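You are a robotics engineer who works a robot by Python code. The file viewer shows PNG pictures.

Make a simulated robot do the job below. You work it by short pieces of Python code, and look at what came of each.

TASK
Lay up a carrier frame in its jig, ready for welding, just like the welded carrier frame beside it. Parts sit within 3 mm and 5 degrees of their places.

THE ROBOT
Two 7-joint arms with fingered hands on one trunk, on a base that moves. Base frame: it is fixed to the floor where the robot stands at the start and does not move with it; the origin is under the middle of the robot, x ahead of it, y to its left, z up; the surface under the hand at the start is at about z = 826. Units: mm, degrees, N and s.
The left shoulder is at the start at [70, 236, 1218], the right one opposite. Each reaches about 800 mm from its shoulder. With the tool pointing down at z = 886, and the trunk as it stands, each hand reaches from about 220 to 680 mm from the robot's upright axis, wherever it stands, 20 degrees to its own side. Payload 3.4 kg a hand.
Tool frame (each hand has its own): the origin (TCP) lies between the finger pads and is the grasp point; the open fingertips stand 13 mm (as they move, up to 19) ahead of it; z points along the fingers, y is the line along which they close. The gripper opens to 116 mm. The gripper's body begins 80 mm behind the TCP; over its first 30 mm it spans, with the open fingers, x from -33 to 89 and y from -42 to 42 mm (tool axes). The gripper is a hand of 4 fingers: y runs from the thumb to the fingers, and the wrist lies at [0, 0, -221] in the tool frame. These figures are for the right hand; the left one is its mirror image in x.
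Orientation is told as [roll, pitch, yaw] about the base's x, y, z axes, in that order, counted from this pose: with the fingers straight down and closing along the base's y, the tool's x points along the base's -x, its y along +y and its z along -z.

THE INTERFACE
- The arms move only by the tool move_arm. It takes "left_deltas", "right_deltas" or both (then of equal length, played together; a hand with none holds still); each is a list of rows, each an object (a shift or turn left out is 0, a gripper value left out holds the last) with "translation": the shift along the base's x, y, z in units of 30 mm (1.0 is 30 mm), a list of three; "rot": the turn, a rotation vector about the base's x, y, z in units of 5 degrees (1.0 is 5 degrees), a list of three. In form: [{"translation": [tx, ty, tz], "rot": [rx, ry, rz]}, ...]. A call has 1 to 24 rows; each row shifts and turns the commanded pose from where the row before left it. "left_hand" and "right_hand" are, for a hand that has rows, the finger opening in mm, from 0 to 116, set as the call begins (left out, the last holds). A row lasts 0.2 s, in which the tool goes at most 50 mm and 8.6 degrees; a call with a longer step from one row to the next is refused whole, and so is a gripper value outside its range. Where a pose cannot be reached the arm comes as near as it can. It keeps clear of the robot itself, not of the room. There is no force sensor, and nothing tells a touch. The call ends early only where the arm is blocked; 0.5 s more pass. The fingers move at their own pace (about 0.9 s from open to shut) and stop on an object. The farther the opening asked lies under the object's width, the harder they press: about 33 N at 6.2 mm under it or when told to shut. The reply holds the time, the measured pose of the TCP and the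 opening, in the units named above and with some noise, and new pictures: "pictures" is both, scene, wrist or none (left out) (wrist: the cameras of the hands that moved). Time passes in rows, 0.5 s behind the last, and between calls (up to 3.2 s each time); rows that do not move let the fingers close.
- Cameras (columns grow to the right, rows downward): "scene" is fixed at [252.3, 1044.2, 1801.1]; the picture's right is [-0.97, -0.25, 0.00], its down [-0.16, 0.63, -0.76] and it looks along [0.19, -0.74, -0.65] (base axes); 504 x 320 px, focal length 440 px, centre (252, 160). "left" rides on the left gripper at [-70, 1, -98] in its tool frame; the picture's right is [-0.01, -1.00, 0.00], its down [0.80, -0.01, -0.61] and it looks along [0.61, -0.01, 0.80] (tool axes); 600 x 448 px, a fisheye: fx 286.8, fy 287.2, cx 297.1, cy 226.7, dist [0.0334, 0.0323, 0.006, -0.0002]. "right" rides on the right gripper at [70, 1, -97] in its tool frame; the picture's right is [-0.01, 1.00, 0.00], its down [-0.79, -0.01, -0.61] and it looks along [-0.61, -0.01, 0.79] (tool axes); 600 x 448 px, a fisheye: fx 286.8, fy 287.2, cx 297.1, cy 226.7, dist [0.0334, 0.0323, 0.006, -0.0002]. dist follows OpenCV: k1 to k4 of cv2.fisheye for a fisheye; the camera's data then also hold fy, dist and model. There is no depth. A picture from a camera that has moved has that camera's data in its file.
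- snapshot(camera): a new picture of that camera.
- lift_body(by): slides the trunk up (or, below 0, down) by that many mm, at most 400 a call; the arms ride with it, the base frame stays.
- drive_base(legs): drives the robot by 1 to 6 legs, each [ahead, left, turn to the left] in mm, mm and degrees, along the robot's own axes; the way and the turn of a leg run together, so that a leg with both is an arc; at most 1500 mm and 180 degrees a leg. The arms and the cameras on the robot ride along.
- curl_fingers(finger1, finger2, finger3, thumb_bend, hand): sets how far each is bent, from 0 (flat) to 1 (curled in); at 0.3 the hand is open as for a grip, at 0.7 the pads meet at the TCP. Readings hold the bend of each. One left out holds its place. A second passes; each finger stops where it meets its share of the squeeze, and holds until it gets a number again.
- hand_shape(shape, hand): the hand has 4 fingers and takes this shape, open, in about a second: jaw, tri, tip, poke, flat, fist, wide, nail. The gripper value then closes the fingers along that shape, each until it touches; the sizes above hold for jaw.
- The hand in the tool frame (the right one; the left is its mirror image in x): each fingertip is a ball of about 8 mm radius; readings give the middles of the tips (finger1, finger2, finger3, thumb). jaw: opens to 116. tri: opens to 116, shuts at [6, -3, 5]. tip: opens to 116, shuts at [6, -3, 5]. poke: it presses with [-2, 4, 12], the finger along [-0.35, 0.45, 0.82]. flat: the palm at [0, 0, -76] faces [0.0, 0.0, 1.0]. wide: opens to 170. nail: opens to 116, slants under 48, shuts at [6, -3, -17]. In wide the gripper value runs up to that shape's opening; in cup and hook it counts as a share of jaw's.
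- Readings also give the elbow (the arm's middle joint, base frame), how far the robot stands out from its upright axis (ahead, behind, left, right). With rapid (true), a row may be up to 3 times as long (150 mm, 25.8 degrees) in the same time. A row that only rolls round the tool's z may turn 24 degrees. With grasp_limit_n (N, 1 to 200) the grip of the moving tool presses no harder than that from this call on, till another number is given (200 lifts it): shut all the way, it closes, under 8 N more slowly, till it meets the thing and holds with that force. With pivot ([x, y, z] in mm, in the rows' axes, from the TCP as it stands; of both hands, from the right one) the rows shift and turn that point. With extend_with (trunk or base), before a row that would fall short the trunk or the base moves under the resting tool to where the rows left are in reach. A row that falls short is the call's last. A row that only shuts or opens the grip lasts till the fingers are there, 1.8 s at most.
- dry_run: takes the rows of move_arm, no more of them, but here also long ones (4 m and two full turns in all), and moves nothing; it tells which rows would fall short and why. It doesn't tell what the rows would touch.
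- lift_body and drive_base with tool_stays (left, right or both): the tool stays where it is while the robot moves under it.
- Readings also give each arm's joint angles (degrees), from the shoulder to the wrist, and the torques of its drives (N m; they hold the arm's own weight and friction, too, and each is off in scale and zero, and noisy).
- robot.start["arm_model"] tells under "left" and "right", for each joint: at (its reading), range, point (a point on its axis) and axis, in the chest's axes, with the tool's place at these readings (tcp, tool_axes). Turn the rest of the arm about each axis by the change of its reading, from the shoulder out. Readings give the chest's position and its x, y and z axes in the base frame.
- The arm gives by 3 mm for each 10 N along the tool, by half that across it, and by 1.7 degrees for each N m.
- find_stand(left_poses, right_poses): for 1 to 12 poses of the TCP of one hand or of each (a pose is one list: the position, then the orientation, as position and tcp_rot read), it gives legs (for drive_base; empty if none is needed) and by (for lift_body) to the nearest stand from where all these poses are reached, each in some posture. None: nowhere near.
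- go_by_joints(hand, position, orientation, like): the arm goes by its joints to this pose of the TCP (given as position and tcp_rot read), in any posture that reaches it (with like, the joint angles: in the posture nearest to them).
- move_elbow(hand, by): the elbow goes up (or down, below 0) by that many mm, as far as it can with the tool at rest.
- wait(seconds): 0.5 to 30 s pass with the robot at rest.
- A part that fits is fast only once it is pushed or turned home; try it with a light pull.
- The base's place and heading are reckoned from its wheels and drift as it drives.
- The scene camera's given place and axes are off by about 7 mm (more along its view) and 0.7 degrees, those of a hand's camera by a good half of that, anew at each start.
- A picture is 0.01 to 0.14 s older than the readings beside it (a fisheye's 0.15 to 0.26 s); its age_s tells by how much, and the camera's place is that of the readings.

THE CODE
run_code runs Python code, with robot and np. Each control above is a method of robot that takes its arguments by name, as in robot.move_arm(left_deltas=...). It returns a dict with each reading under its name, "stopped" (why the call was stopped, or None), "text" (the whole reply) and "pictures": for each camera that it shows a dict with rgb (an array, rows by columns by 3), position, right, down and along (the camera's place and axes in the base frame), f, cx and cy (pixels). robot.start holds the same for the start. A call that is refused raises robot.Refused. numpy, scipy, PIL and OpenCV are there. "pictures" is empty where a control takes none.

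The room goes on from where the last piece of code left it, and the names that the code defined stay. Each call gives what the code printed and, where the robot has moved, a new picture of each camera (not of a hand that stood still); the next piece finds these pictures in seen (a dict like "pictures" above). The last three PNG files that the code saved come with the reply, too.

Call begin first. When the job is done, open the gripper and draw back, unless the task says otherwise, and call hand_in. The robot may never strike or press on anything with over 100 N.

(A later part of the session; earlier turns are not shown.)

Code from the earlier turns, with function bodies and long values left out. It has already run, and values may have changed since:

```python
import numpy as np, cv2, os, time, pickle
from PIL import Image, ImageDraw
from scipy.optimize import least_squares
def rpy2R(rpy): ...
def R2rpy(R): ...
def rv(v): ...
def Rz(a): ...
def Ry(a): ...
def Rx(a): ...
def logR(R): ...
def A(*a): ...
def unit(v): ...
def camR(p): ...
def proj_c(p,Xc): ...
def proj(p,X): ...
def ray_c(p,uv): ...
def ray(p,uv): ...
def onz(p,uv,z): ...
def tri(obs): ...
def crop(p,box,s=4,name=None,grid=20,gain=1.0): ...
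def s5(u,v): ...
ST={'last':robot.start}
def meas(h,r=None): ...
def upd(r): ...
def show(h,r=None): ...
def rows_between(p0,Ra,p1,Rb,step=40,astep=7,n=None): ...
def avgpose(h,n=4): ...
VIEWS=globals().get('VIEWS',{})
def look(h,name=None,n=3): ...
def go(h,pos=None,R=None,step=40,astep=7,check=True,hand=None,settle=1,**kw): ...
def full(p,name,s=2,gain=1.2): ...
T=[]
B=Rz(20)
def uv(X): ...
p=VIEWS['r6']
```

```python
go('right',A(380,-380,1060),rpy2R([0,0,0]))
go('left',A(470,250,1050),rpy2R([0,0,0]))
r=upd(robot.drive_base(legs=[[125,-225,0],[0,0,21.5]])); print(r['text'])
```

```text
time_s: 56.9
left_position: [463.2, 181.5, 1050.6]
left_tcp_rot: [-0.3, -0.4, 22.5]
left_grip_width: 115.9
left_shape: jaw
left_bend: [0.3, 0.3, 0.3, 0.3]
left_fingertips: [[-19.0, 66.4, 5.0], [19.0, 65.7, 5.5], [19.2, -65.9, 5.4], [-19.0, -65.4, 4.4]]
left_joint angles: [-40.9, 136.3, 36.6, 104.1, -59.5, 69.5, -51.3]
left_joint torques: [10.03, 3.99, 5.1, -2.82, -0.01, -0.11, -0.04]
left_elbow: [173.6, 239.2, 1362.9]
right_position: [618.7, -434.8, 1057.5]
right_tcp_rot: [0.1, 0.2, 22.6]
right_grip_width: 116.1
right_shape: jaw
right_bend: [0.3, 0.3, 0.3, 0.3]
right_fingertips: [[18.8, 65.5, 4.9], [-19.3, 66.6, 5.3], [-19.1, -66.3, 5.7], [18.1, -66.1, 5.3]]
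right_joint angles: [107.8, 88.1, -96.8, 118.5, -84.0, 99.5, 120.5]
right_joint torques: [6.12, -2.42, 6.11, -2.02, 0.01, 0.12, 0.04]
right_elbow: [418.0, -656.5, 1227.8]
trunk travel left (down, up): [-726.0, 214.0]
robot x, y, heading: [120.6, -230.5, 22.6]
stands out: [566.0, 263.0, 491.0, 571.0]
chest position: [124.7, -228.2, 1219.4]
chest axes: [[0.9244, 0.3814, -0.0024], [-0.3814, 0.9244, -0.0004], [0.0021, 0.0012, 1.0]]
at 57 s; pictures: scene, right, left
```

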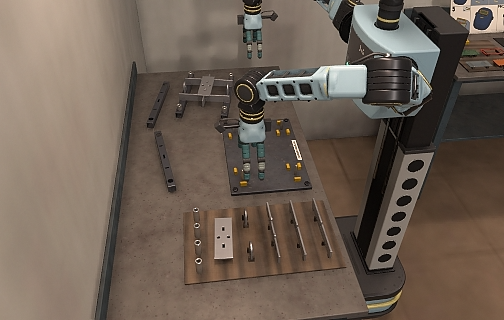

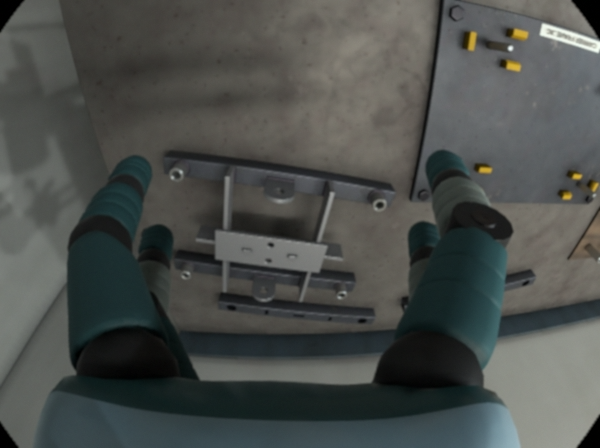

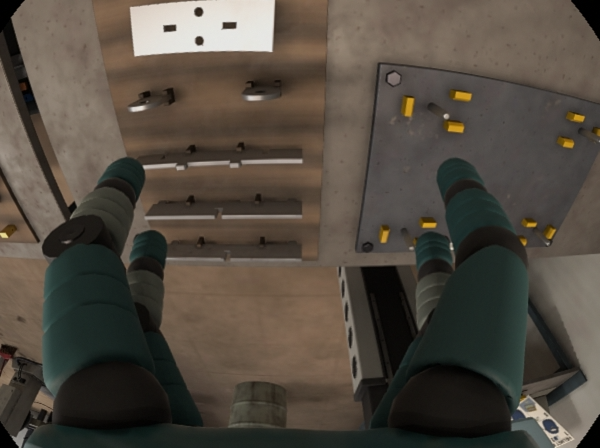

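```python
SESS=1
for k in VIEWS: VIEWS[k]['sess']=0
J0=A(508,-102,0); JY=21.5
def JP(u,v,z): return J0+Rz(JY)@A(u,v,z)
def JR(r=0,p=0,y=0): return Rz(JY)@rpy2R([r,p,y])
def shot(h,name,n=3):
    p=look(h,name,n); p['sess']=SESS; pickle.dump(p,open('v/'+name+'.pkl','wb')); return p
shot('left','l5'); shot('right','r7')
go('right',JP(-20,-420,1060),JR())
poses=[((60,200,1000),(0,0,0)),((60,120,950),(0,0,0)),((50,0,1030),(0,0,0)),((50,-110,950),(0,0,0)),((-50,-100,950),(0,0,0)),((-50,100,950),(0,0,0)),((0,60,980),(0,15,0)),((0,60,980),(0,-15,30)),((0,60,1000),(0,0,85)),((0,-60,970),(0,0,85))]
ims=[]
for i,(P,O) in enumerate(poses):
    try:
        go('left',JP(*P),JR(*O),settle=3); p=shot('left','lj%d'%i); show('left'); ims.append(p['rgb'])
    except RuntimeError as e: print(i,e)
def sheet(ims,name,cols=3):
    ims=[np.clip(i,0,255).astype(np.uint8) for i in ims]
    while len(ims)%cols: ims.append(np.zeros_like(ims[0]))
    Image.fromarray(np.vstack([np.hstack(ims[i:i+cols]) for i in range(0,len(ims),cols)])).save(name)
sheet(ims,'a.png')
```

```text
left t 60.1 pos [489.6, 106.9, 1001.9] rot [-0.2, 0.0, 21.6] w 115.9 q [-53.5, 144.8, 45.4, 104.6, -64.3, 64.0, -39.1] chest [127.3, -228.6, 1219.2]
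1 DRY: left hand would fall short: row 2, 3 (row 2: joint 1, 2 at its end (1 is at the shoulder); short by 17.0 mm and 0.0 degrees; another posture of the arm reaches the last pose; with extend_with the robot looks for a place from which the rows are in reach)
left fingertips at the last pose, as now bent (base frame): [[514.0, 100.0, 943.0], [479.0, 86.0, 943.0], [527.0, -37.0, 943.0], [563.0, -23.0, 943.0]]
2 DRY: left hand would fall short: row 2, 3, 4, 5, 6 (row 2: joint 1, 2 at its end (1 is at the shoulder); short by 12.0 mm and 0.0 degrees; another posture of the arm reaches the last pose; with extend_with the robot looks for a place from which the rows are in reach)
left fingertips at the last pose, as now bent (base frame): [[549.0, -15.0, 1023.0], [513.0, -29.0, 1023.0], [562.0, -152.0, 1023.0], [597.0, -138.0, 1023.0]]
3 DRY: left hand would fall short: row 2, 3, 4, 5, 6, 7, 8 (row 2: joint 1, 2 at its end (1 is at the shoulder); short by 29.0 mm and 0.0 degrees; another posture of the arm reaches the last pose; with extend_with the robot looks for a place from which the rows are in reach)
left fingertips at the last pose, as now bent (base frame): [[590.0, -117.0, 943.0], [554.0, -131.0, 943.0], [603.0, -254.0, 942.0], [638.0, -240.0, 943.0]]
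4 DRY: left hand would fall short: row 2, 3, 4, 5, 6, 7, 8, 9 (row 2: joint 1, 2 at its end (1 is at the shoulder); short by 5.0 mm and 0.0 degrees; another posture of the arm reaches the last pose; with extend_with the robot looks for a place from which the rows are in reach)
left fingertips at the last pose, as now bent (base frame): [[492.0, -145.0, 943.0], [457.0, -159.0, 943.0], [505.0, -282.0, 942.0], [540.0, -268.0, 942.0]]
5 DRY: left hand would fall short: row 4 (row 4: joint 1, 2 at its end (1 is at the shoulder); short by 36.0 mm and 0.0 degrees; another posture of the arm reaches the last pose; with extend_with the robot looks for a place from which the rows are in reach)
left fingertips at the last pose, as now bent (base frame): [[419.0, 41.0, 943.0], [384.0, 28.0, 943.0], [432.0, -95.0, 942.0], [468.0, -81.0, 942.0]]
6 DRY: left hand would fall short: row 2, 3, 4 (row 2: joint 1, 2 at its end (1 is at the shoulder); short by 24.0 mm and 2.0 degrees; another posture of the arm reaches the last pose; with extend_with the robot looks for a place from which the rows are in reach)
left fingertips at the last pose, as now bent (base frame): [[479.0, 22.0, 968.0], [444.0, 8.0, 978.0], [493.0, -115.0, 978.0], [527.0, -101.0, 968.0]]
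7 DRY: left hand would fall short: row 3, 4, 5 (row 3: joint 1, 2 at its end (1 is at the shoulder); short by 20.0 mm and 4.0 degrees; another posture of the arm reaches the last pose; with extend_with the robot looks for a place from which the rows are in reach)
left fingertips at the last pose, as now bent (base frame): [[448.0, 11.0, 978.0], [425.0, -18.0, 968.0], [528.0, -100.0, 968.0], [551.0, -72.0, 978.0]]
8 DRY: left hand would fall short: row 7, 8, 9, 10, 11, 12, 13 (row 7: joint 1, 2 at its end (1 is at the shoulder); short by 12.0 mm and 6.0 degrees; another posture of the arm reaches the last pose; with extend_with the robot looks for a place from which the rows are in reach)
left fingertips at the last pose, as now bent (base frame): [[418.0, -47.0, 994.0], [429.0, -83.0, 994.0], [555.0, -46.0, 993.0], [545.0, -9.0, 993.0]]
9 DRY: left hand would fall short: row 4, 5, 6, 7, 8, 9, 10, 11, 12, 13 (row 4: joint 1, 2 at its end (1 is at the shoulder); short by 24.0 mm and 7.0 degrees; another posture of the arm reaches the last pose; with extend_with the robot looks for a place from which the rows are in reach)
left fingertips at the last pose, as now bent (base frame): [[462.0, -159.0, 962.0], [473.0, -195.0, 962.0], [599.0, -158.0, 962.0], [589.0, -121.0, 962.0]]
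at 60 s; pictures: scene, right, left, a.png
```

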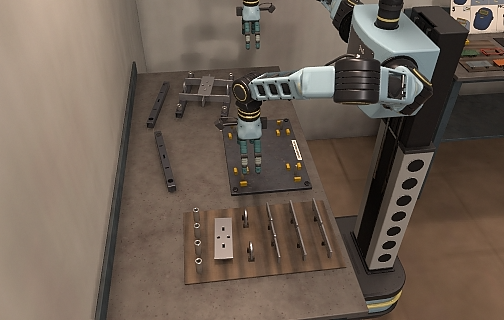

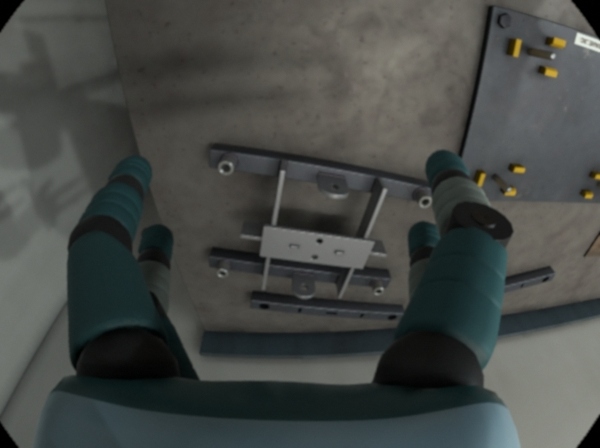

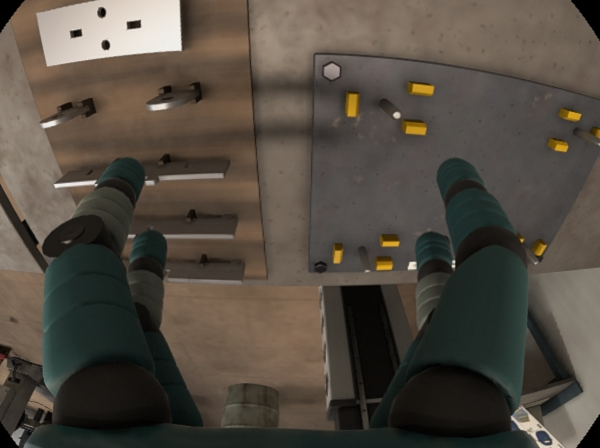

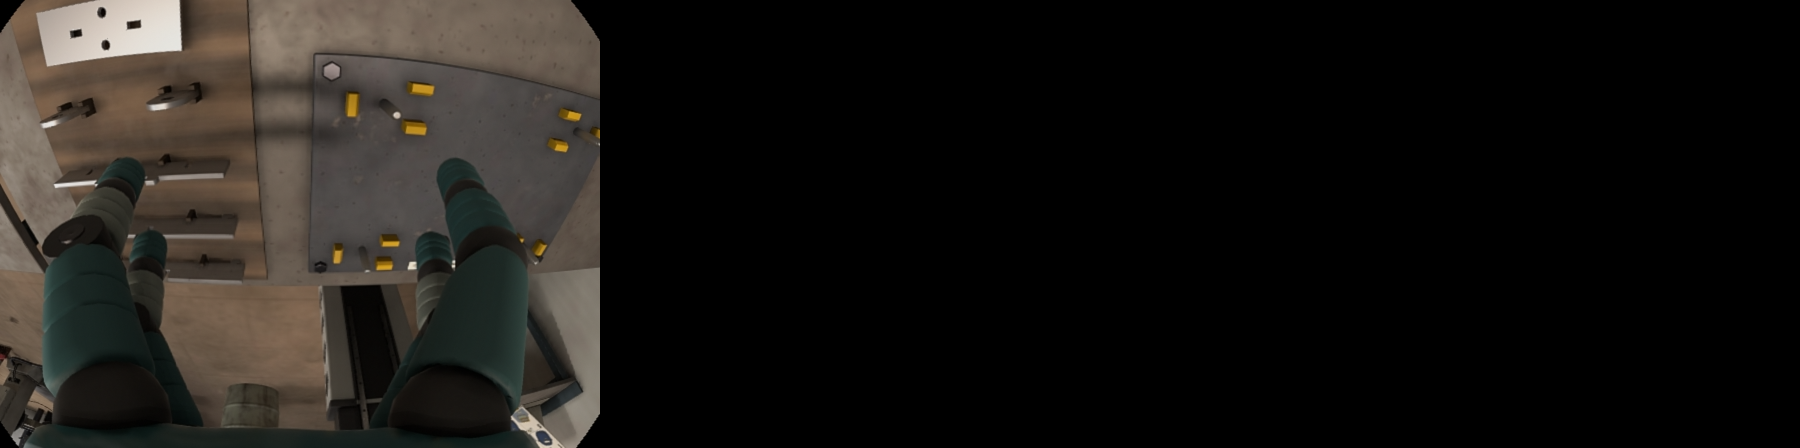

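```python
h4=r'''
AM=robot.start['arm_model']
def fk_chest(h,q):
    m=AM[h]; Rr=np.eye(3); t=np.zeros(3); pts=[]; axs=[]
    for i in range(7):
        a=unit(m['axis'][i]); c=np.array(m['point'][i]); pts.append(Rr@c+t); axs.append(Rr@a)
        Ri=rv(a*(q[i]-m['at'][i])); t=t+Rr@(c-Ri@c); Rr=Rr@Ri
    return Rr@np.array(m['tcp'])+t, Rr@np.array(m['tool_axes']).T, np.array(pts), np.array(axs)
def chest(r=None):
    r=r or ST['last']; return np.array(r['chest position']), np.array(r['chest axes']).T
def fk(h,q,ch=None):
    c,C=ch or chest(); p,R,pts,axs=fk_chest(h,q); return c+C@p, C@R, c+pts@C.T, axs@C.T
def ik(h,pos,R,q0,ch=None,w=0.02):
    rg=np.array(AM[h]['range']); q0=np.array(q0,float)
    def f(q):
        p,Rr,_,_=fk(h,q,ch); return np.r_[p-pos,3*logR(Rr@R.T),w*(q-q0)]
    s=least_squares(f,np.clip(q0,rg[:,0]+3.1,rg[:,1]-3.1),bounds=(rg[:,0]+3,rg[:,1]-3)); return s.x,np.linalg.norm(s.fun[:6])
'''
open('h4.py','w').write(h4); exec(h4)
for h in ('left','right'):
    p,R,_,_=fk(h,ST['last'][h+'_joint angles']); print(p,R2rpy(R)); show(h)
for y in (0,90,-90,180):
  for q7 in (-100,100):
    q,e=ik('left',JP(0,200,1100),JR(0,0,y),[105,45,-98,100,-80,90,q7]); print(y,q,e,fk('left',q)[2][3])
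```

```text
[ 488.62  106.25 1002.04] [-0.26 -0.19 21.55]
left t 60.1 pos [489.6, 106.9, 1001.9] rot [-0.2, 0.0, 21.6] w 115.9 q [-53.5, 144.8, 45.4, 104.6, -64.3, 64.0, -39.1] chest [127.3, -228.6, 1219.2]
[ 640.14 -503.48 1059.52] [ 0.23  0.16 21.78]
right t 60.1 pos [640.9, -502.0, 1060.6] rot [0.3, 0.3, 21.7] w 116.1 q [106.5, 93.7, -94.7, 110.7, -86.6, 101.5, 108.0] chest [127.3, -228.6, 1219.2]
0 [115.29  51.23 -99.48 115.53 -71.31  92.61 -27.45] 0.013591851736297707 [ 188.56  262.48 1298.37]
0 [103.61  51.6  -86.43 115.54 -76.03  99.   -25.56] 0.021275437058593707 [ 197.1   267.18 1267.04]
90 [ 124.37   49.72 -109.68  115.53  -67.3    87.51   60.62] 0.02943914031947247 [ 182.46  255.23 1323.53]
90 [108.1   51.65 -91.43 115.53 -74.25  96.54  63.78] 0.006298462239275796 [ 193.74  265.91 1279.05]
-90 [ 109.23   51.63  -92.71  115.53  -73.79   95.93 -116.41] 0.0034855807655125026 [ 192.89  265.5  1282.09]
-90 [ 138.39   36.48 -144.     91.91  -28.58   78.11  169.  ] 132.86112061471044 [ 199.99  216.84 1376.52]
180 [  89.64   43.62  -70.2   125.88  -87.02  112.   -169.  ] 81.10632786792232 [ 235.47  253.37 1228.35]
180 [113.78  51.36 -97.79 115.52 -71.94  93.44 152.82] 0.010186741428536992 [ 189.66  263.34 1294.3 ]
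at 60 s; pictures: none, as the robot has not moved
```

```python
go('left',JP(0,330,1140),JR())
q0=np.array(ST['last']['left_joint angles']); q1,e=ik('left',JP(0,330,1140),JR(),[100,60,-90,110,-80,100,-30]); print(q0,q1,e)
for s in np.linspace(0,1,9):
    p,R,pts,_=fk('left',q0+s*(q1-q0)); print(p,R[:,2],pts[3])
r=upd(robot.go_by_joints(hand='left',position=list(map(float,JP(0,330,1140))),orientation=[0,0,JY],like=list(map(float,q1)))); show('left')
```

```text
[-28.1 118.   42.8 111.  -63.1  91.2 -52.9] [107.15  69.67 -83.65 111.42 -75.61 108.45 -46.44] 0.003138216862597522
[ 390.58  206.27 1136.7 ] [ 0.  0. -1.] [  91.15  262.6  1338.15]
[ 357.51  250.47 1145.87] [ 0.03 -0.   -1.  ] [  48.01  262.64 1326.82]
[ 331.47  274.01 1142.45] [ 0.07 -0.04 -1.  ] [  17.97  264.02 1302.36]
[ 319.95  279.41 1130.96] [ 0.1  -0.11 -0.99] [   4.83  267.68 1271.79]
[ 324.08  270.72 1118.84] [ 0.12 -0.18 -0.98] [   9.18  273.52 1243.11]
[ 339.39  252.91 1112.21] [ 0.11 -0.22 -0.97] [  28.24  280.41 1223.69]
[ 358.82  231.79 1113.77] [ 0.08 -0.21 -0.97] [  56.5   286.42 1218.85]
[ 376.04  213.8  1123.29] [ 0.04 -0.14 -0.99] [  86.82  289.23 1230.84]
[ 387.06  205.04 1140.  ] [ 0.  0. -1.] [ 111.9   286.64 1258.56]
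left t 66.1 pos [386.9, 205.4, 1140.1] rot [0.1, 0.0, 21.7] w 115.9 q [100.9, 70.0, -77.5, 112.6, -77.4, 109.3, -45.7] chest [125.7, -229.0, 1227.6]
at 66 s; pictures: scene, left
```

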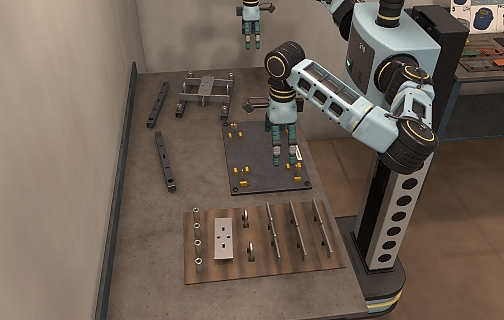

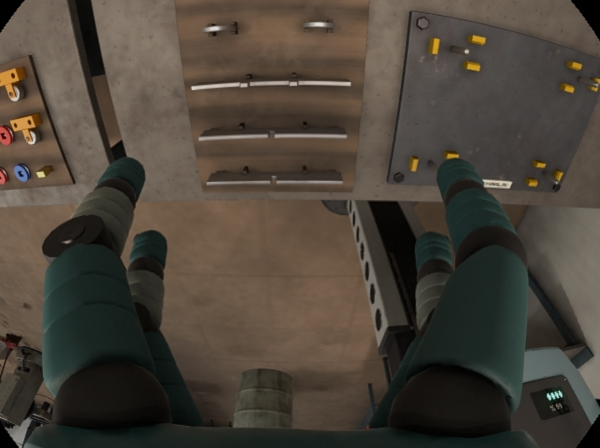

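```python
shot('left','l6')
poses=[((60,120,950),(0,0,0)),((50,0,1030),(0,0,0)),((50,-110,950),(0,0,0)),((-50,-100,950),(0,0,0)),((-40,100,950),(0,0,0)),((0,60,980),(0,15,0)),((0,60,980),(0,-15,30)),((0,60,1000),(0,0,85)),((0,-60,970),(0,0,85)),((20,0,980),(0,0,170)),((20,40,970),(0,0,40)),((20,-20,980),(0,0,-85))]
ims=[]
for i,(P,O) in enumerate(poses):
    try:
        go('left',JP(*P),JR(*O),settle=3); p=shot('left','lj%d'%(i+1)); show('left'); ims.append(p['rgb'])
    except RuntimeError as e: print(i,e)
sheet(ims,'a.png')
```

```text
left t 69.1 pos [519.8, 31.7, 949.6] rot [0.0, 0.1, 21.2] w 115.9 q [84.4, 32.2, -91.0, 98.2, -95.3, 86.6, -25.1] chest [126.7, -230.3, 1216.3]
left t 70.6 pos [556.7, -83.9, 1027.4] rot [0.2, -0.1, 21.7] w 115.9 q [91.5, 9.7, -85.7, 84.2, -89.3, 94.7, -16.2] chest [126.9, -230.4, 1216.3]
left t 72.0 pos [592.7, -186.9, 949.7] rot [-0.2, 0.3, 21.2] w 115.9 q [84.5, -13.9, -91.6, 57.8, -94.1, 86.8, -19.2] chest [127.5, -230.1, 1216.4]
left t 73.3 pos [496.3, -210.3, 953.6] rot [-0.3, -0.2, 21.8] w 115.9 q [84.9, -5.1, -92.8, 88.5, -95.5, 87.3, 3.1] chest [127.5, -230.4, 1216.4]
left t 75.0 pos [435.6, -23.9, 947.6] rot [0.1, 0.1, 21.5] w 115.9 q [85.6, 35.5, -94.5, 119.8, -96.7, 85.7, -6.0] chest [127.2, -230.0, 1216.4]
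left t 76.3 pos [484.5, -46.4, 980.0] rot [0.3, 14.9, 21.5] w 115.9 q [86.1, 21.5, -89.3, 93.1, -79.7, 94.6, -18.8] chest [127.0, -230.3, 1217.3]
left t 78.4 pos [488.1, -47.8, 982.5] rot [-0.1, -15.3, 51.4] w 115.9 q [92.8, 20.7, -96.1, 112.9, -102.8, 91.9, 31.6] chest [127.1, -230.5, 1217.3]
left t 80.9 pos [486.7, -45.5, 998.5] rot [0.1, 0.2, 106.5] w 115.9 q [87.9, 25.8, -87.8, 107.0, -91.4, 91.4, 75.2] chest [125.6, -229.8, 1220.9]
left t 82.5 pos [529.3, -155.1, 972.4] rot [-0.1, 0.1, 106.4] w 115.9 q [85.7, 1.7, -90.3, 86.2, -94.4, 89.1, 78.6] chest [125.6, -229.9, 1220.9]
left t 85.7 pos [527.1, -98.3, 977.8] rot [-0.2, -0.1, -168.2] w 115.9 q [84.7, 11.6, -88.0, 92.2, -95.3, 91.2, 159.8] chest [125.8, -230.1, 1220.9]
left t 90.2 pos [510.5, -58.7, 970.1] rot [0.1, 0.3, 61.2] w 115.9 q [86.0, 20.4, -90.5, 99.2, -93.8, 88.6, 27.7] chest [125.7, -229.8, 1220.9]
left t 94.5 pos [535.1, -113.8, 979.8] rot [-0.1, -0.2, -63.3] w 115.9 q [87.9, 8.5, -91.0, 88.9, -92.0, 88.2, -95.3] chest [125.9, -230.1, 1220.9]
at 95 s; pictures: scene, left, a.png
```

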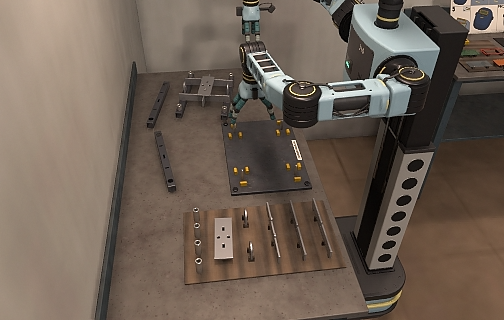

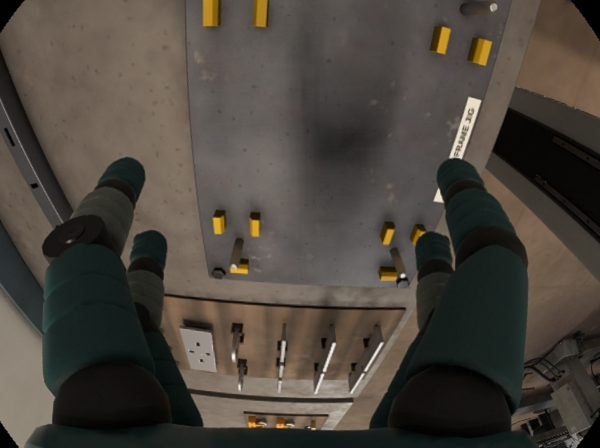

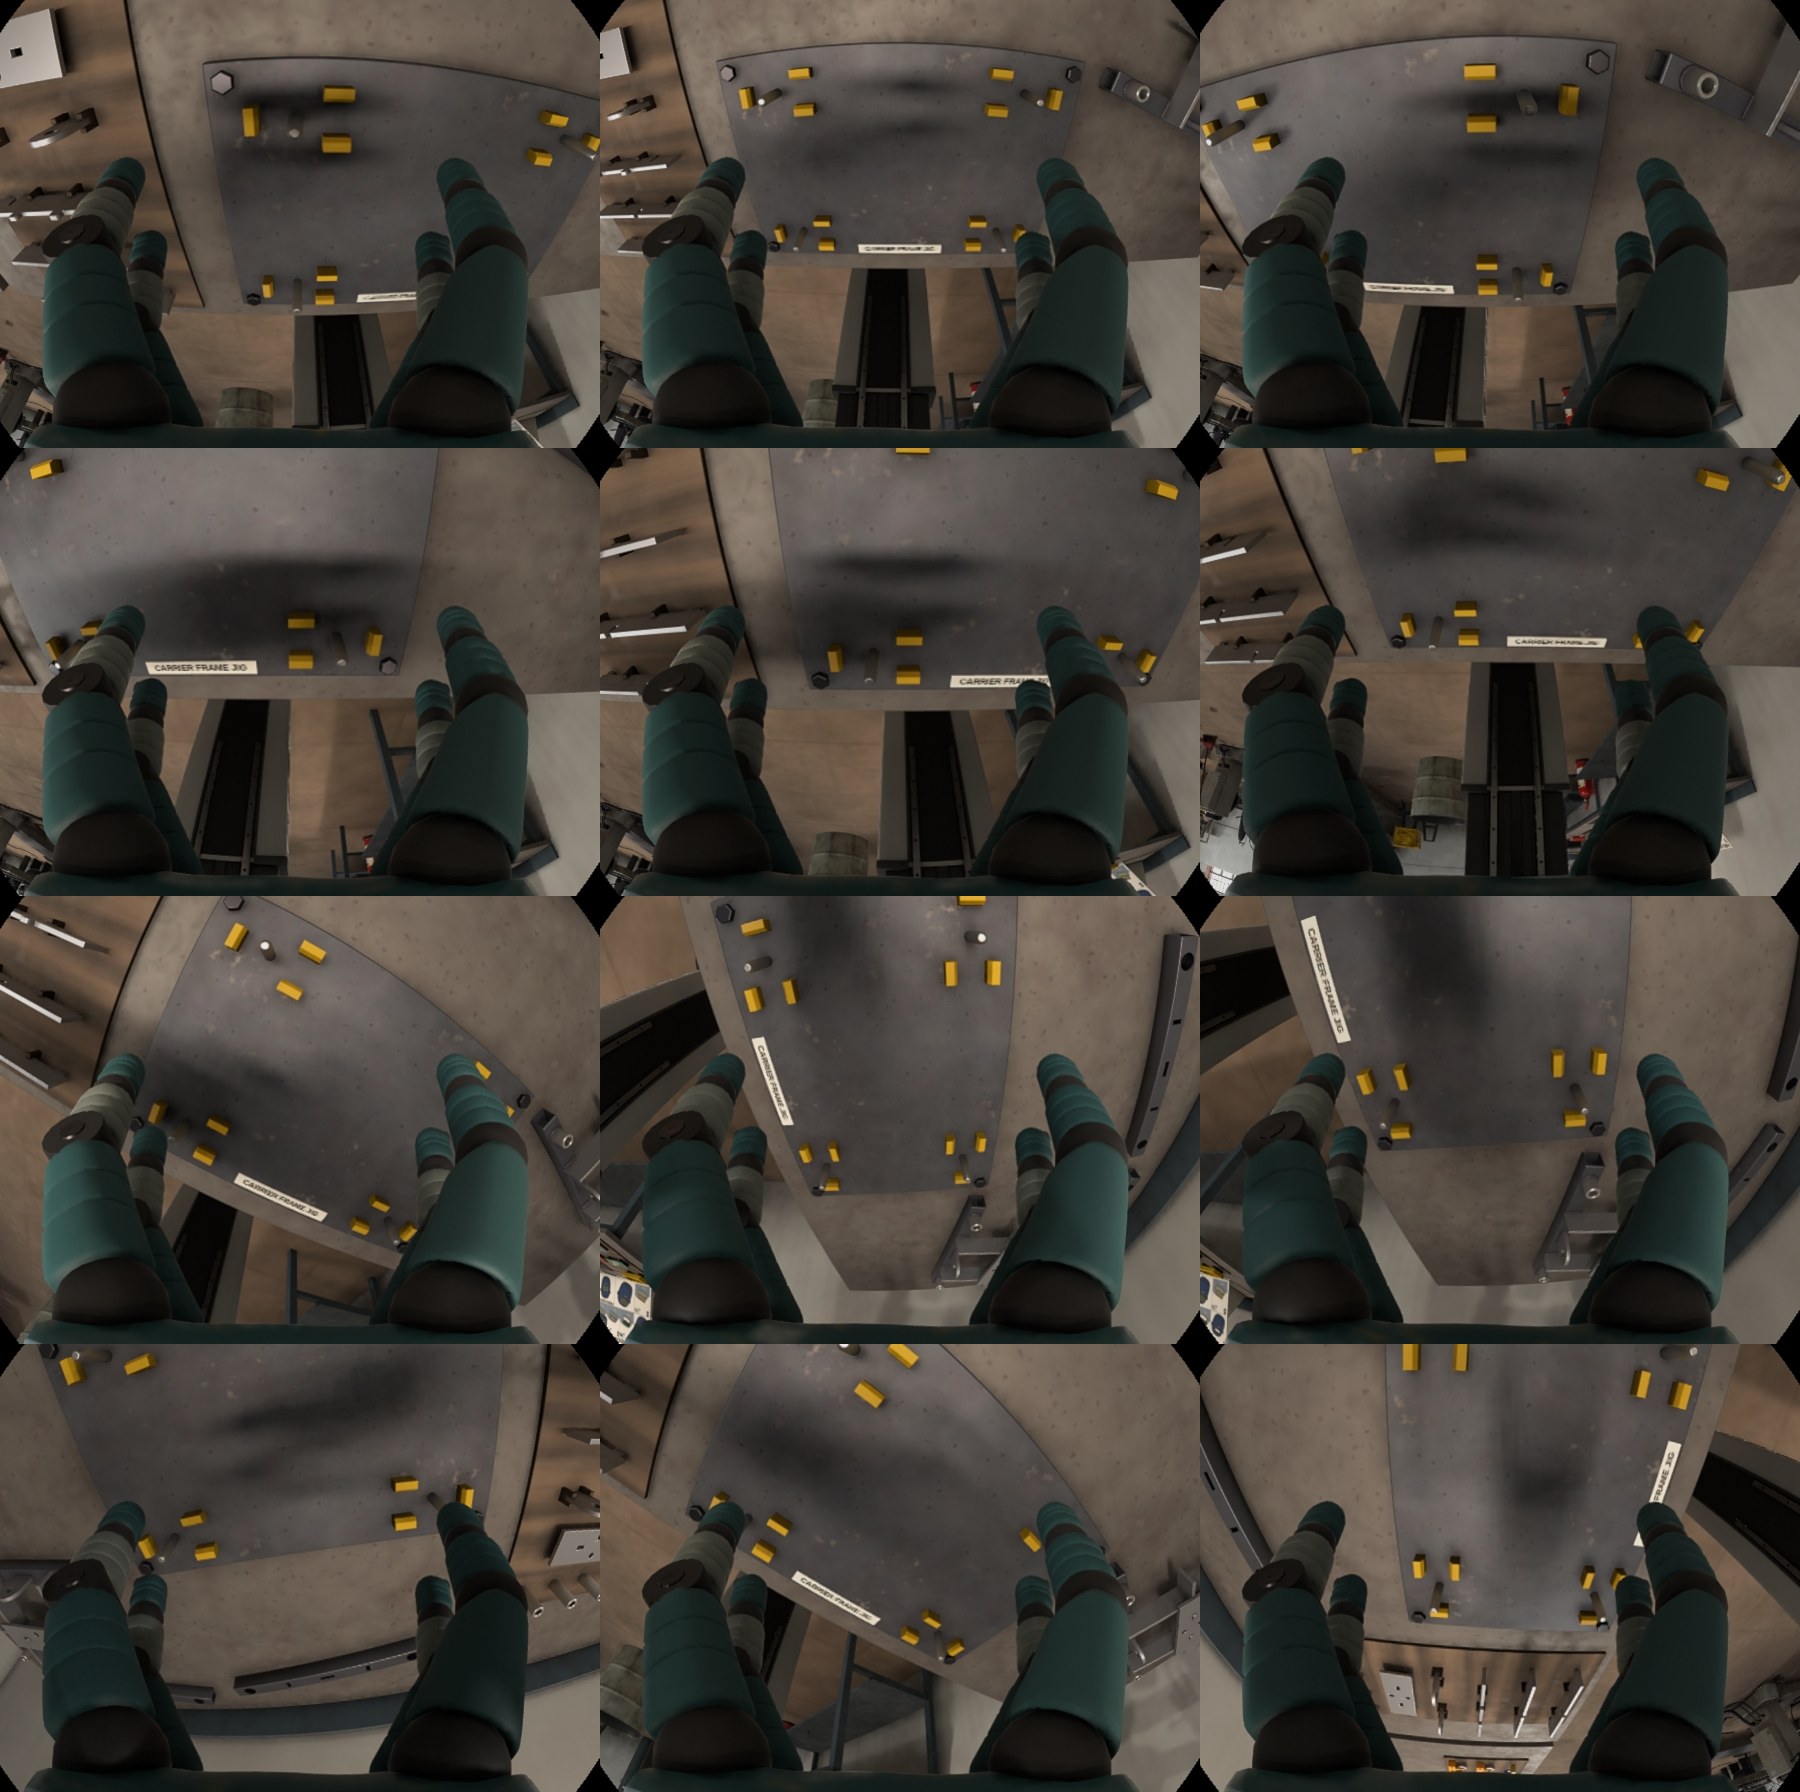

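```python
def toJ(p):
    q=dict(p); R=Rz(-JY)@camR(p); q['position']=Rz(-JY)@(p['position']-J0); q['right'],q['down'],q['along']=R.T; return q
def ortho(p,box,z,res=0.5,img=None):
    u=np.arange(box[0],box[1],res); v=np.arange(box[2],box[3],res)
    U,V=np.meshgrid(u,v,indexing='ij'); X=np.stack([U.ravel(),V.ravel(),np.full(U.size,z)],1)
    px=proj(p,X).reshape(U.shape+(2,)).astype(np.float32)
    return cv2.remap(p['rgb'] if img is None else img,px[...,0],px[...,1],cv2.INTER_CUBIC,borderValue=0)
def hp(rgb,s1=0.8,s2=3.5):
    g=np.log(rgb.mean(2)+8).astype(np.float32); return cv2.GaussianBlur(g,(0,0),s1)-cv2.GaussianBlur(g,(0,0),s2)
ims=[]
for k in ['lj2','lj4','lj8','r0']:
    o=ortho(toJ(VIEWS[k]),(-160,200,-220,220),836); ims.append(np.repeat((128+hp(o,1.2,5)*1500)[...,None],3,2))
sheet(ims,'a.png',2)
ims=[ortho(toJ(VIEWS[k]),(-160,200,-220,220),836)*1.4 for k in ['lj2','lj4','lj8','r0']]; sheet(ims,'b.png',2)
```

```text
code20:10: RuntimeWarning: invalid value encountered in log
  g=np.log(rgb.mean(2)+8).astype(np.float32); return cv2.GaussianBlur(g,(0,0),s1)-cv2.GaussianBlur(g,(0,0),s2)
code16:18: RuntimeWarning: invalid value encountered in cast
  ims=[np.clip(i,0,255).astype(np.uint8) for i in ims]
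at 95 s; pictures: a.png, b.png
```

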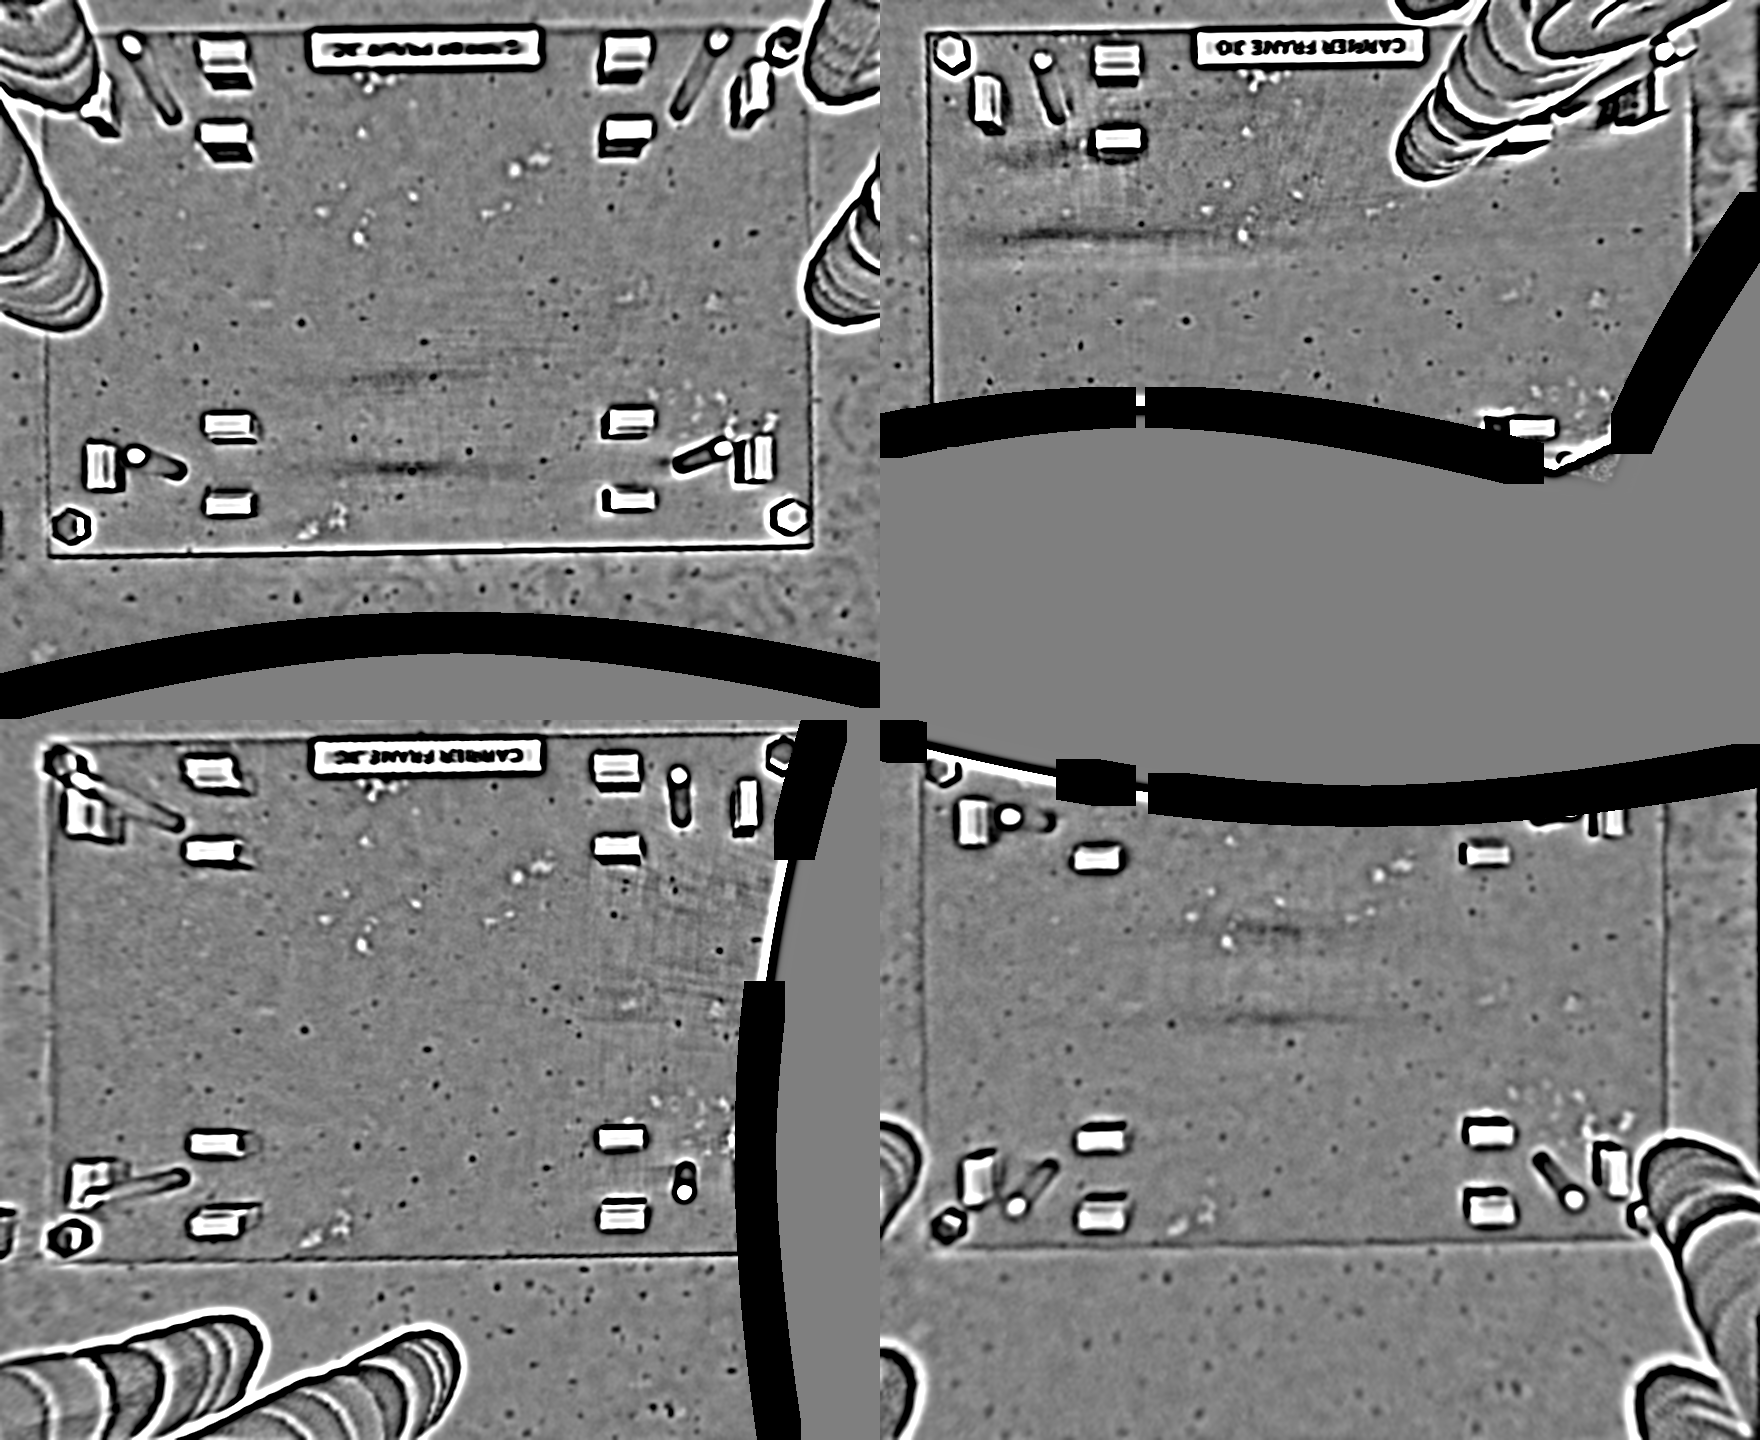

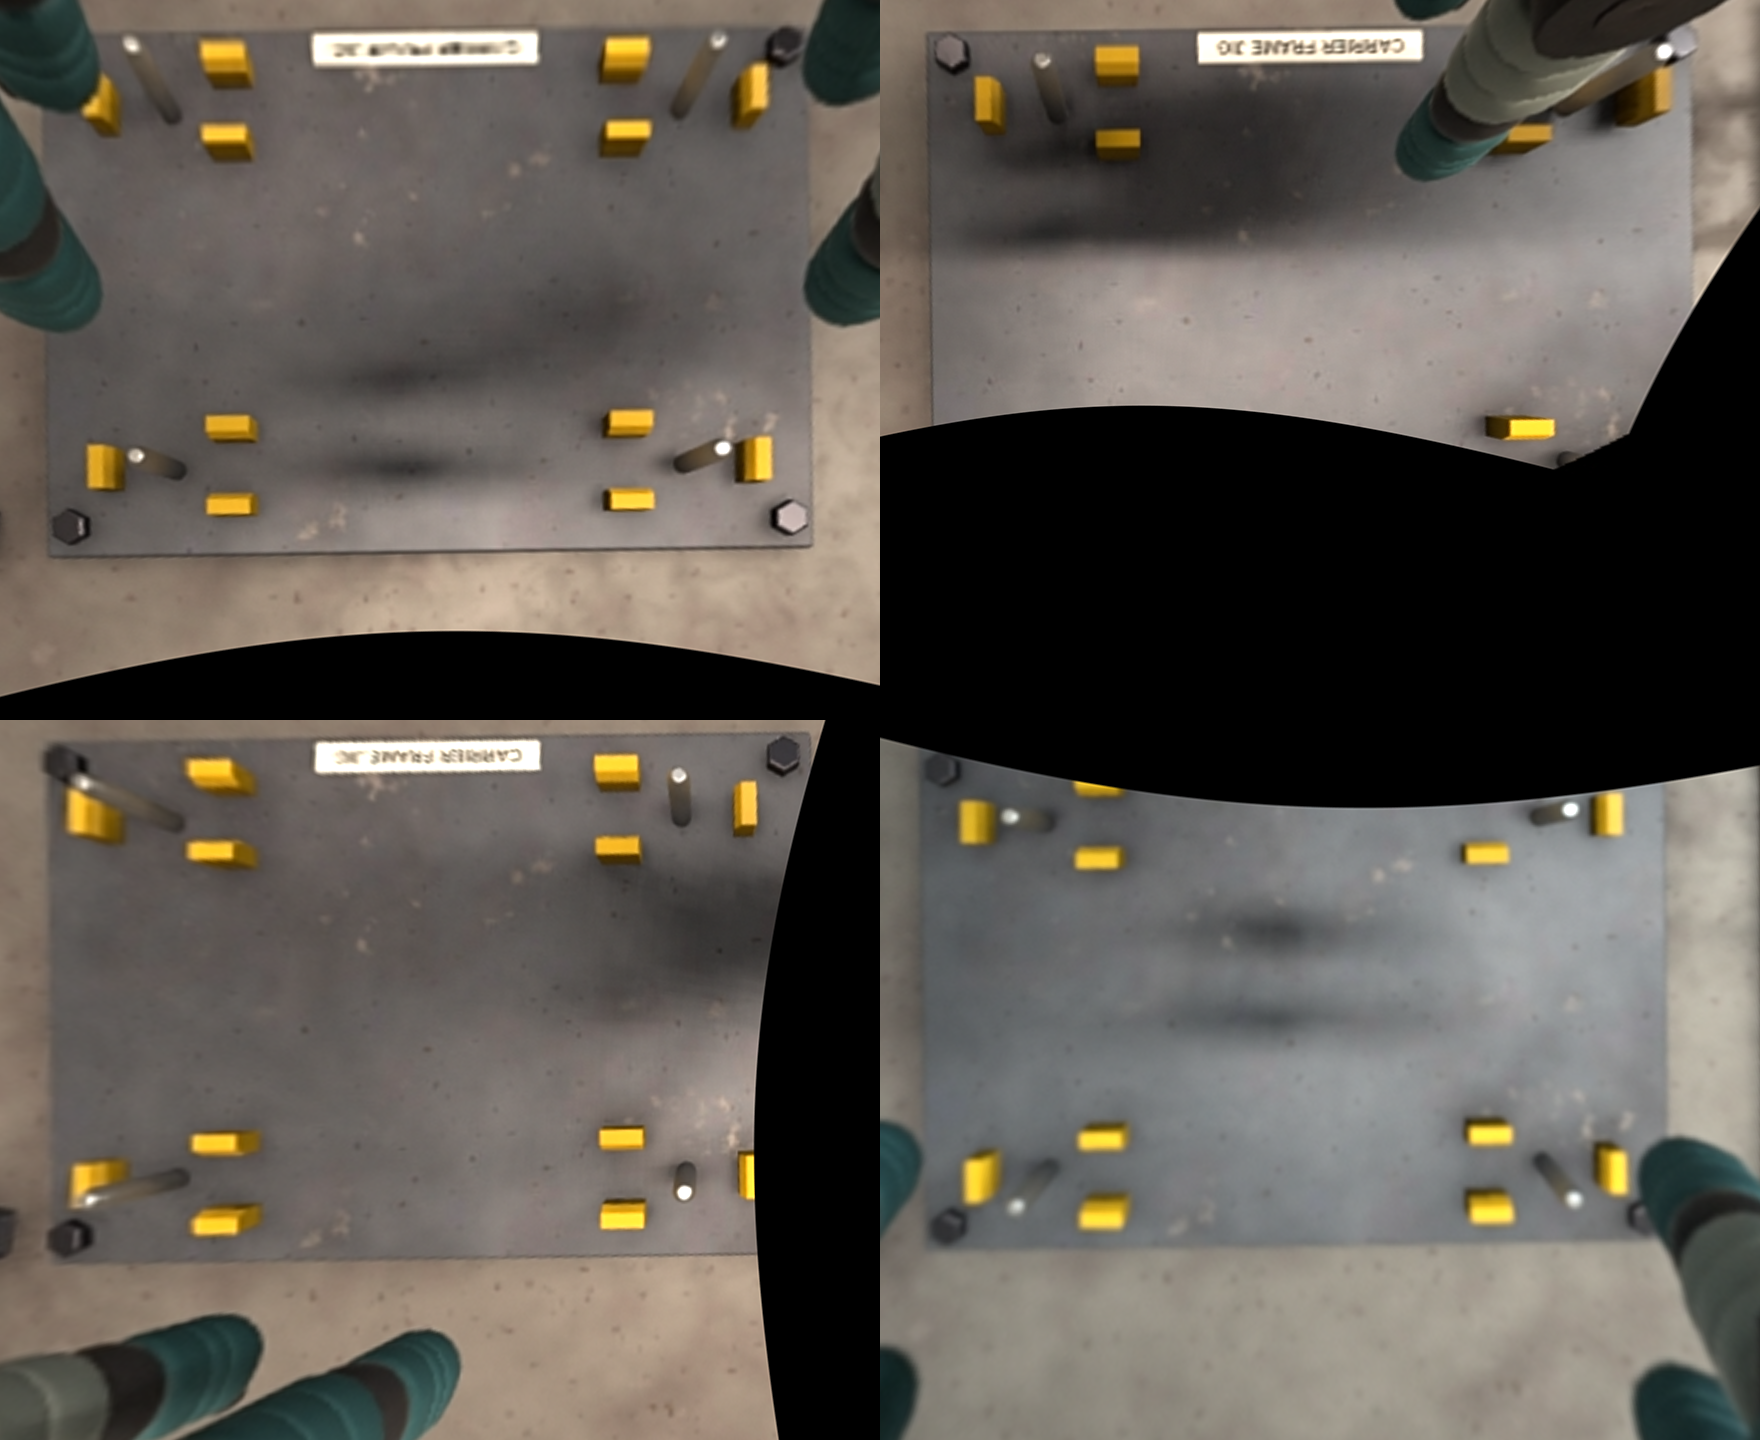

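```python
h5=r'''
from scipy.spatial import cKDTree
from scipy import ndimage as ndi
from scipy.sparse import lil_matrix
ZP={'jig':836.,'bench':826.}
def hp(rgb,s1=0.8,s2=3.5):
    g=np.log(np.maximum(rgb.mean(2),0)+8).astype(np.float32); return cv2.GaussianBlur(g,(0,0),s1)-cv2.GaussianBlur(g,(0,0),s2)
def setpose(p,c,R):
    q=dict(p); q['position']=np.array(c,float); q['right'],q['down'],q['along']=R.T; return q
def region(X):
    u,v=X[:,0],X[:,1]
    jig=(abs(u+15)<124)&(abs(v+5)<184)
    bench=~((abs(u+15)<140)&(abs(v+5)<200))&(u>-165)&(u<480)&(v<620)&(v>-640)&~((v>225)&(v<520)&(u<300))
    return jig,bench
def blobs(p,thr=0.018,maxd=420):
    out=[]; c=p['position']; res=0.5
    valid=np.ones(p['rgb'].shape[:2],np.float32); valid[:3]=0; valid[-3:]=0; valid[:,:3]=0; valid[:,-3:]=0
    rgb=cv2.GaussianBlur(p['rgb'],(0,0),1.0); valid[(rgb[...,0]<0.8*rgb[...,1])|(rgb.mean(2)<14)|(rgb[...,2]<0.55*rgb[...,0])]=0
    for pl in ('jig','bench'):
        z=ZP[pl]
        box=(-140,112,-192,182) if pl=='jig' else (max(-170,c[0]-330),min(480,c[0]+330),max(-640,c[1]-330),min(620,c[1]+330))
        if box[1]-box[0]<20 or box[3]-box[2]<20: continue
        u=np.arange(box[0],box[1],res); v=np.arange(box[2],box[3],res)
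        U,V=np.meshgrid(u[::4],v[::4],indexing='ij'); 
        U,V=np.meshgrid(box[0]+(np.arange(len(u)//4)*4+1.5)*res,box[2]+(np.arange(len(v)//4)*4+1.5)*res,indexing='ij')
        px=proj(p,np.stack([U.ravel(),V.ravel(),np.full(U.size,z)],1)).reshape(U.shape+(2,)).astype(np.float32)
        px=cv2.resize(px,None,fx=4,fy=4,interpolation=cv2.INTER_LINEAR)
        o=cv2.remap(p['rgb'],px[...,0],px[...,1],cv2.INTER_CUBIC); m=cv2.remap(valid,px[...,0],px[...,1],cv2.INTER_NEAREST)
        m[:4]=0;m[-4:]=0;m[:,:4]=0;m[:,-4:]=0
        m=cv2.erode(m,np.ones((17,17)))
        H=hp(o,1.6,5.0); Hs=hp(o,1.6,3.0)
        pk=(Hs==cv2.erode(Hs,np.ones((7,7))))&(H<-thr)&(m>0)
        I,Jx=np.nonzero(pk)
        if len(I)==0: continue
        gx=(Hs[I+1,Jx]-Hs[I-1,Jx])/2; gy=(Hs[I,Jx+1]-Hs[I,Jx-1])/2
        xx=Hs[I+1,Jx]+Hs[I-1,Jx]-2*Hs[I,Jx]; yy=Hs[I,Jx+1]+Hs[I,Jx-1]-2*Hs[I,Jx]; xy=(Hs[I+1,Jx+1]+Hs[I-1,Jx-1]-Hs[I+1,Jx-1]-Hs[I-1,Jx+1])/4
        det=xx*yy-xy**2+1e-15; di=-(yy*gx-xy*gy)/det; dj=-(xx*gy-xy*gx)/det
        posmax=cv2.dilate(H,np.ones((17,17)))[I,Jx]
        X=np.stack([box[0]+(I+di)*res,box[2]+(Jx+dj)*res,np.full(len(I),z)],1)
        d=np.linalg.norm(X-c,axis=1); sn=(c[2]-z)/d
        ok=(det/(xx+yy)**2>0.15)&(abs(di)<1)&(abs(dj)<1)&(posmax<0.022+0.15*-H[I,Jx])&(posmax<0.06)&region(X)[0 if pl=='jig' else 1]&(d<maxd)&(sn>0.45)
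        if ok.any():
            out.append(np.c_[proj(p,X[ok]),-H[I,Jx][ok],np.full(ok.sum(),0 if pl=='jig' else 1)])
    return np.vstack(out) if out else np.zeros((0,4))
def bl_xyz(p,b):
    d=ray(p,b[:,:2]); z=np.where(b[:,3]==0,ZP['jig'],ZP['bench']); return p['position']+d*((z-p['position'][2])/d[:,2])[:,None]
def locate(p,b,LM,search=15,sp=3.,sr=0.7,verbose=False):
    # p: prior camera in map; LM: landmarks Nx3
    c0=p['position'].copy(); Rc=camR(p); tree=cKDTree(LM[:,:2]); q=p
    X=bl_xyz(p,b)
    if search>0:
        D=[];W=[]
        for i,l in enumerate(tree.query_ball_point(X[:,:2],search)):
            for j in l: D.append(LM[j,:2]-X[i,:2]); W.append(min(b[i,2],0.06)/(np.linalg.norm(X[i]-c0)/200))
        if not D: return None
        D=np.array(D); n=int(search*4)+1; Hh,e1,e2=np.histogram2d(D[:,0],D[:,1],bins=n,range=[[-search,search]]*2,weights=W)
        Hh=ndi.gaussian_filter(Hh,1.8)-ndi.gaussian_filter(Hh,6); i,j=np.unravel_index(Hh.argmax(),Hh.shape); sh=A((e1[i]+e1[i+1])/2,(e2[j]+e2[j+1])/2,0)
    else: sh=np.zeros(3)
    x=np.r_[sh,0,0,0]
    for it,(th,fs) in enumerate([(2.5,1.5),(2.0,1.0),(1.5,0.7),(1.2,0.5),(1.0,0.5)]):
        q=setpose(p,c0+x[:3],rv(x[3:])@Rc); X=bl_xyz(q,b); d,j=tree.query(X[:,:2]); ok=d<th*np.maximum(1,np.linalg.norm(X-q['position'],axis=1)/250)
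        if ok.sum()<4: return None
        def f(x):
            e=proj_c(p,(LM[j[ok]]-c0-x[:3])@(rv(x[3:])@Rc))-b[ok,:2]
            n=np.linalg.norm(e,axis=1,keepdims=True)+1e-9
            e=e/n*fs*np.sqrt(np.log1p((n/fs)**2))
            return np.r_[e.ravel()/0.3,(x[:3]-sh*(search>6))/sp,x[3:]/sr]
        s=least_squares(f,x); x=s.x
    q=setpose(p,c0+x[:3],rv(x[3:])@Rc); e=np.linalg.norm(proj(q,LM[j[ok]])-b[ok,:2],axis=1)
    q['nm']=int((e<0.8).sum()); q['nb']=len(b); q['rms']=float(np.median(e)); q['dx']=x; q['m']=(np.nonzero(ok)[0][e<1.2],j[ok][e<1.2])
    q['sd']=np.sqrt(np.diag(np.linalg.inv(s.jac.T@s.jac)))
    return q
'''
open('h5.py','w').write(h5); exec(h5)
t=time.time()
MV={k:toJ(p) for k,p in VIEWS.items()}; BL={k:blobs(p) for k,p in MV.items()}
print({k:(int((b[:,3]==0).sum()),int((b[:,3]==1).sum())) for k,b in BL.items()},time.time()-t)
LM=bl_xyz(MV['lj2'],BL['lj2'])
for k in MV:
    if len(BL[k])<5: continue
    q=locate(MV[k],BL[k],LM)
    if q: print(k,q['nm'],q['nb'],round(q['rms'],2),q['dx'])
```

```text
{'r0': (110, 52), 'r1': (13, 175), 'r2': (2, 170), 'r3': (103, 145), 'r4': (103, 56), 'r5': (85, 37), 'l0': (0, 131), 'l1': (18, 91), 'l2': (16, 51), 'l3': (24, 64), 'l4': (13, 80), 'r6': (3, 27), 'l5': (35, 73), 'r7': (10, 192), 'lj0': (76, 78), 'l6': (0, 0), 'lj1': (118, 60), 'lj2': (165, 78), 'lj3': (138, 115), 'lj4': (161, 106), 'lj5': (167, 14), 'lj6': (159, 31), 'lj7': (138, 91), 'lj8': (151, 82), 'lj9': (128, 131), 'lj10': (179, 166), 'lj11': (148, 101), 'lj12': (153, 115)} 6.343780279159546
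r0 74 162 0.24 [ 4.92  7.76  8.68 -0.1  -0.39 -0.08]
r1 23 188 0.38 [ 5.24 -0.38  5.86  0.07 -1.03  0.35]
r3 68 248 0.27 [ 5.46  5.08  7.32 -0.04 -0.39  0.01]
r4 79 159 0.22 [ 3.92  6.6   7.98 -0.26 -0.4  -0.14]
r5 47 122 0.22 [ 3.33  4.76  6.92  0.   -0.46  0.04]
l0 6 131 0.11 [-2.83 -0.24 -0.24  0.13  0.06  0.11]
l1 16 109 0.29 [-8.15 -0.99  3.6   0.38 -1.11 -0.4 ]
l2 15 67 0.17 [-2.95  2.04  1.45  0.14 -0.07 -0.18]
l3 13 88 0.12 [-3.13  2.55  0.05  0.22  0.07 -0.16]
l4 15 93 0.18 [-6.04  0.83  1.08  0.1  -0.61  0.03]
l5 47 108 0.46 [ -2.44 -11.38   2.9    0.64  -0.89  -1.14]
r7 13 202 0.42 [ 4.7  -3.22  9.08 -0.29  0.09 -0.57]
lj0 58 154 0.29 [-0.96 -1.82  1.06  0.25 -0.33 -0.13]
lj1 86 178 0.26 [ 0.54  0.46 -1.89  0.04  0.18 -0.05]
lj2 243 243 0.0 [0. 0. 0. 0. 0. 0.]
lj3 81 253 0.26 [-0.27 -3.91  0.28  0.2  -0.02  0.01]
lj4 75 267 0.27 [ 0.4  -2.27  0.8  -0.04 -0.17 -0.07]
lj5 71 181 0.23 [-1.28 -0.58 -0.34 -0.13  0.02 -0.08]
lj6 87 190 0.25 [-1.44 -0.59  0.34 -0.17  0.21 -0.11]
lj7 98 229 0.29 [ 2.69 -1.54  0.42 -0.04 -0.11  0.07]
lj8 104 233 0.3 [ 6.12 -1.37  0.04 -0.05 -0.08 -0.1 ]
lj9 76 259 0.3 [ 5.8  -2.79  0.73 -0.03 -0.08  0.19]
lj10 93 345 0.33 [ 7.41  6.4  -1.32 -0.35 -0.3  -0.1 ]
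lj11 103 249 0.25 [ 1.83 -1.07  0.91 -0.14 -0.17  0.02]
lj12 99 268 0.28 [-1.56  6.4   0.72 -0.26 -0.17 -0.08]
at 95 s; pictures: none, as the robot has not moved
```

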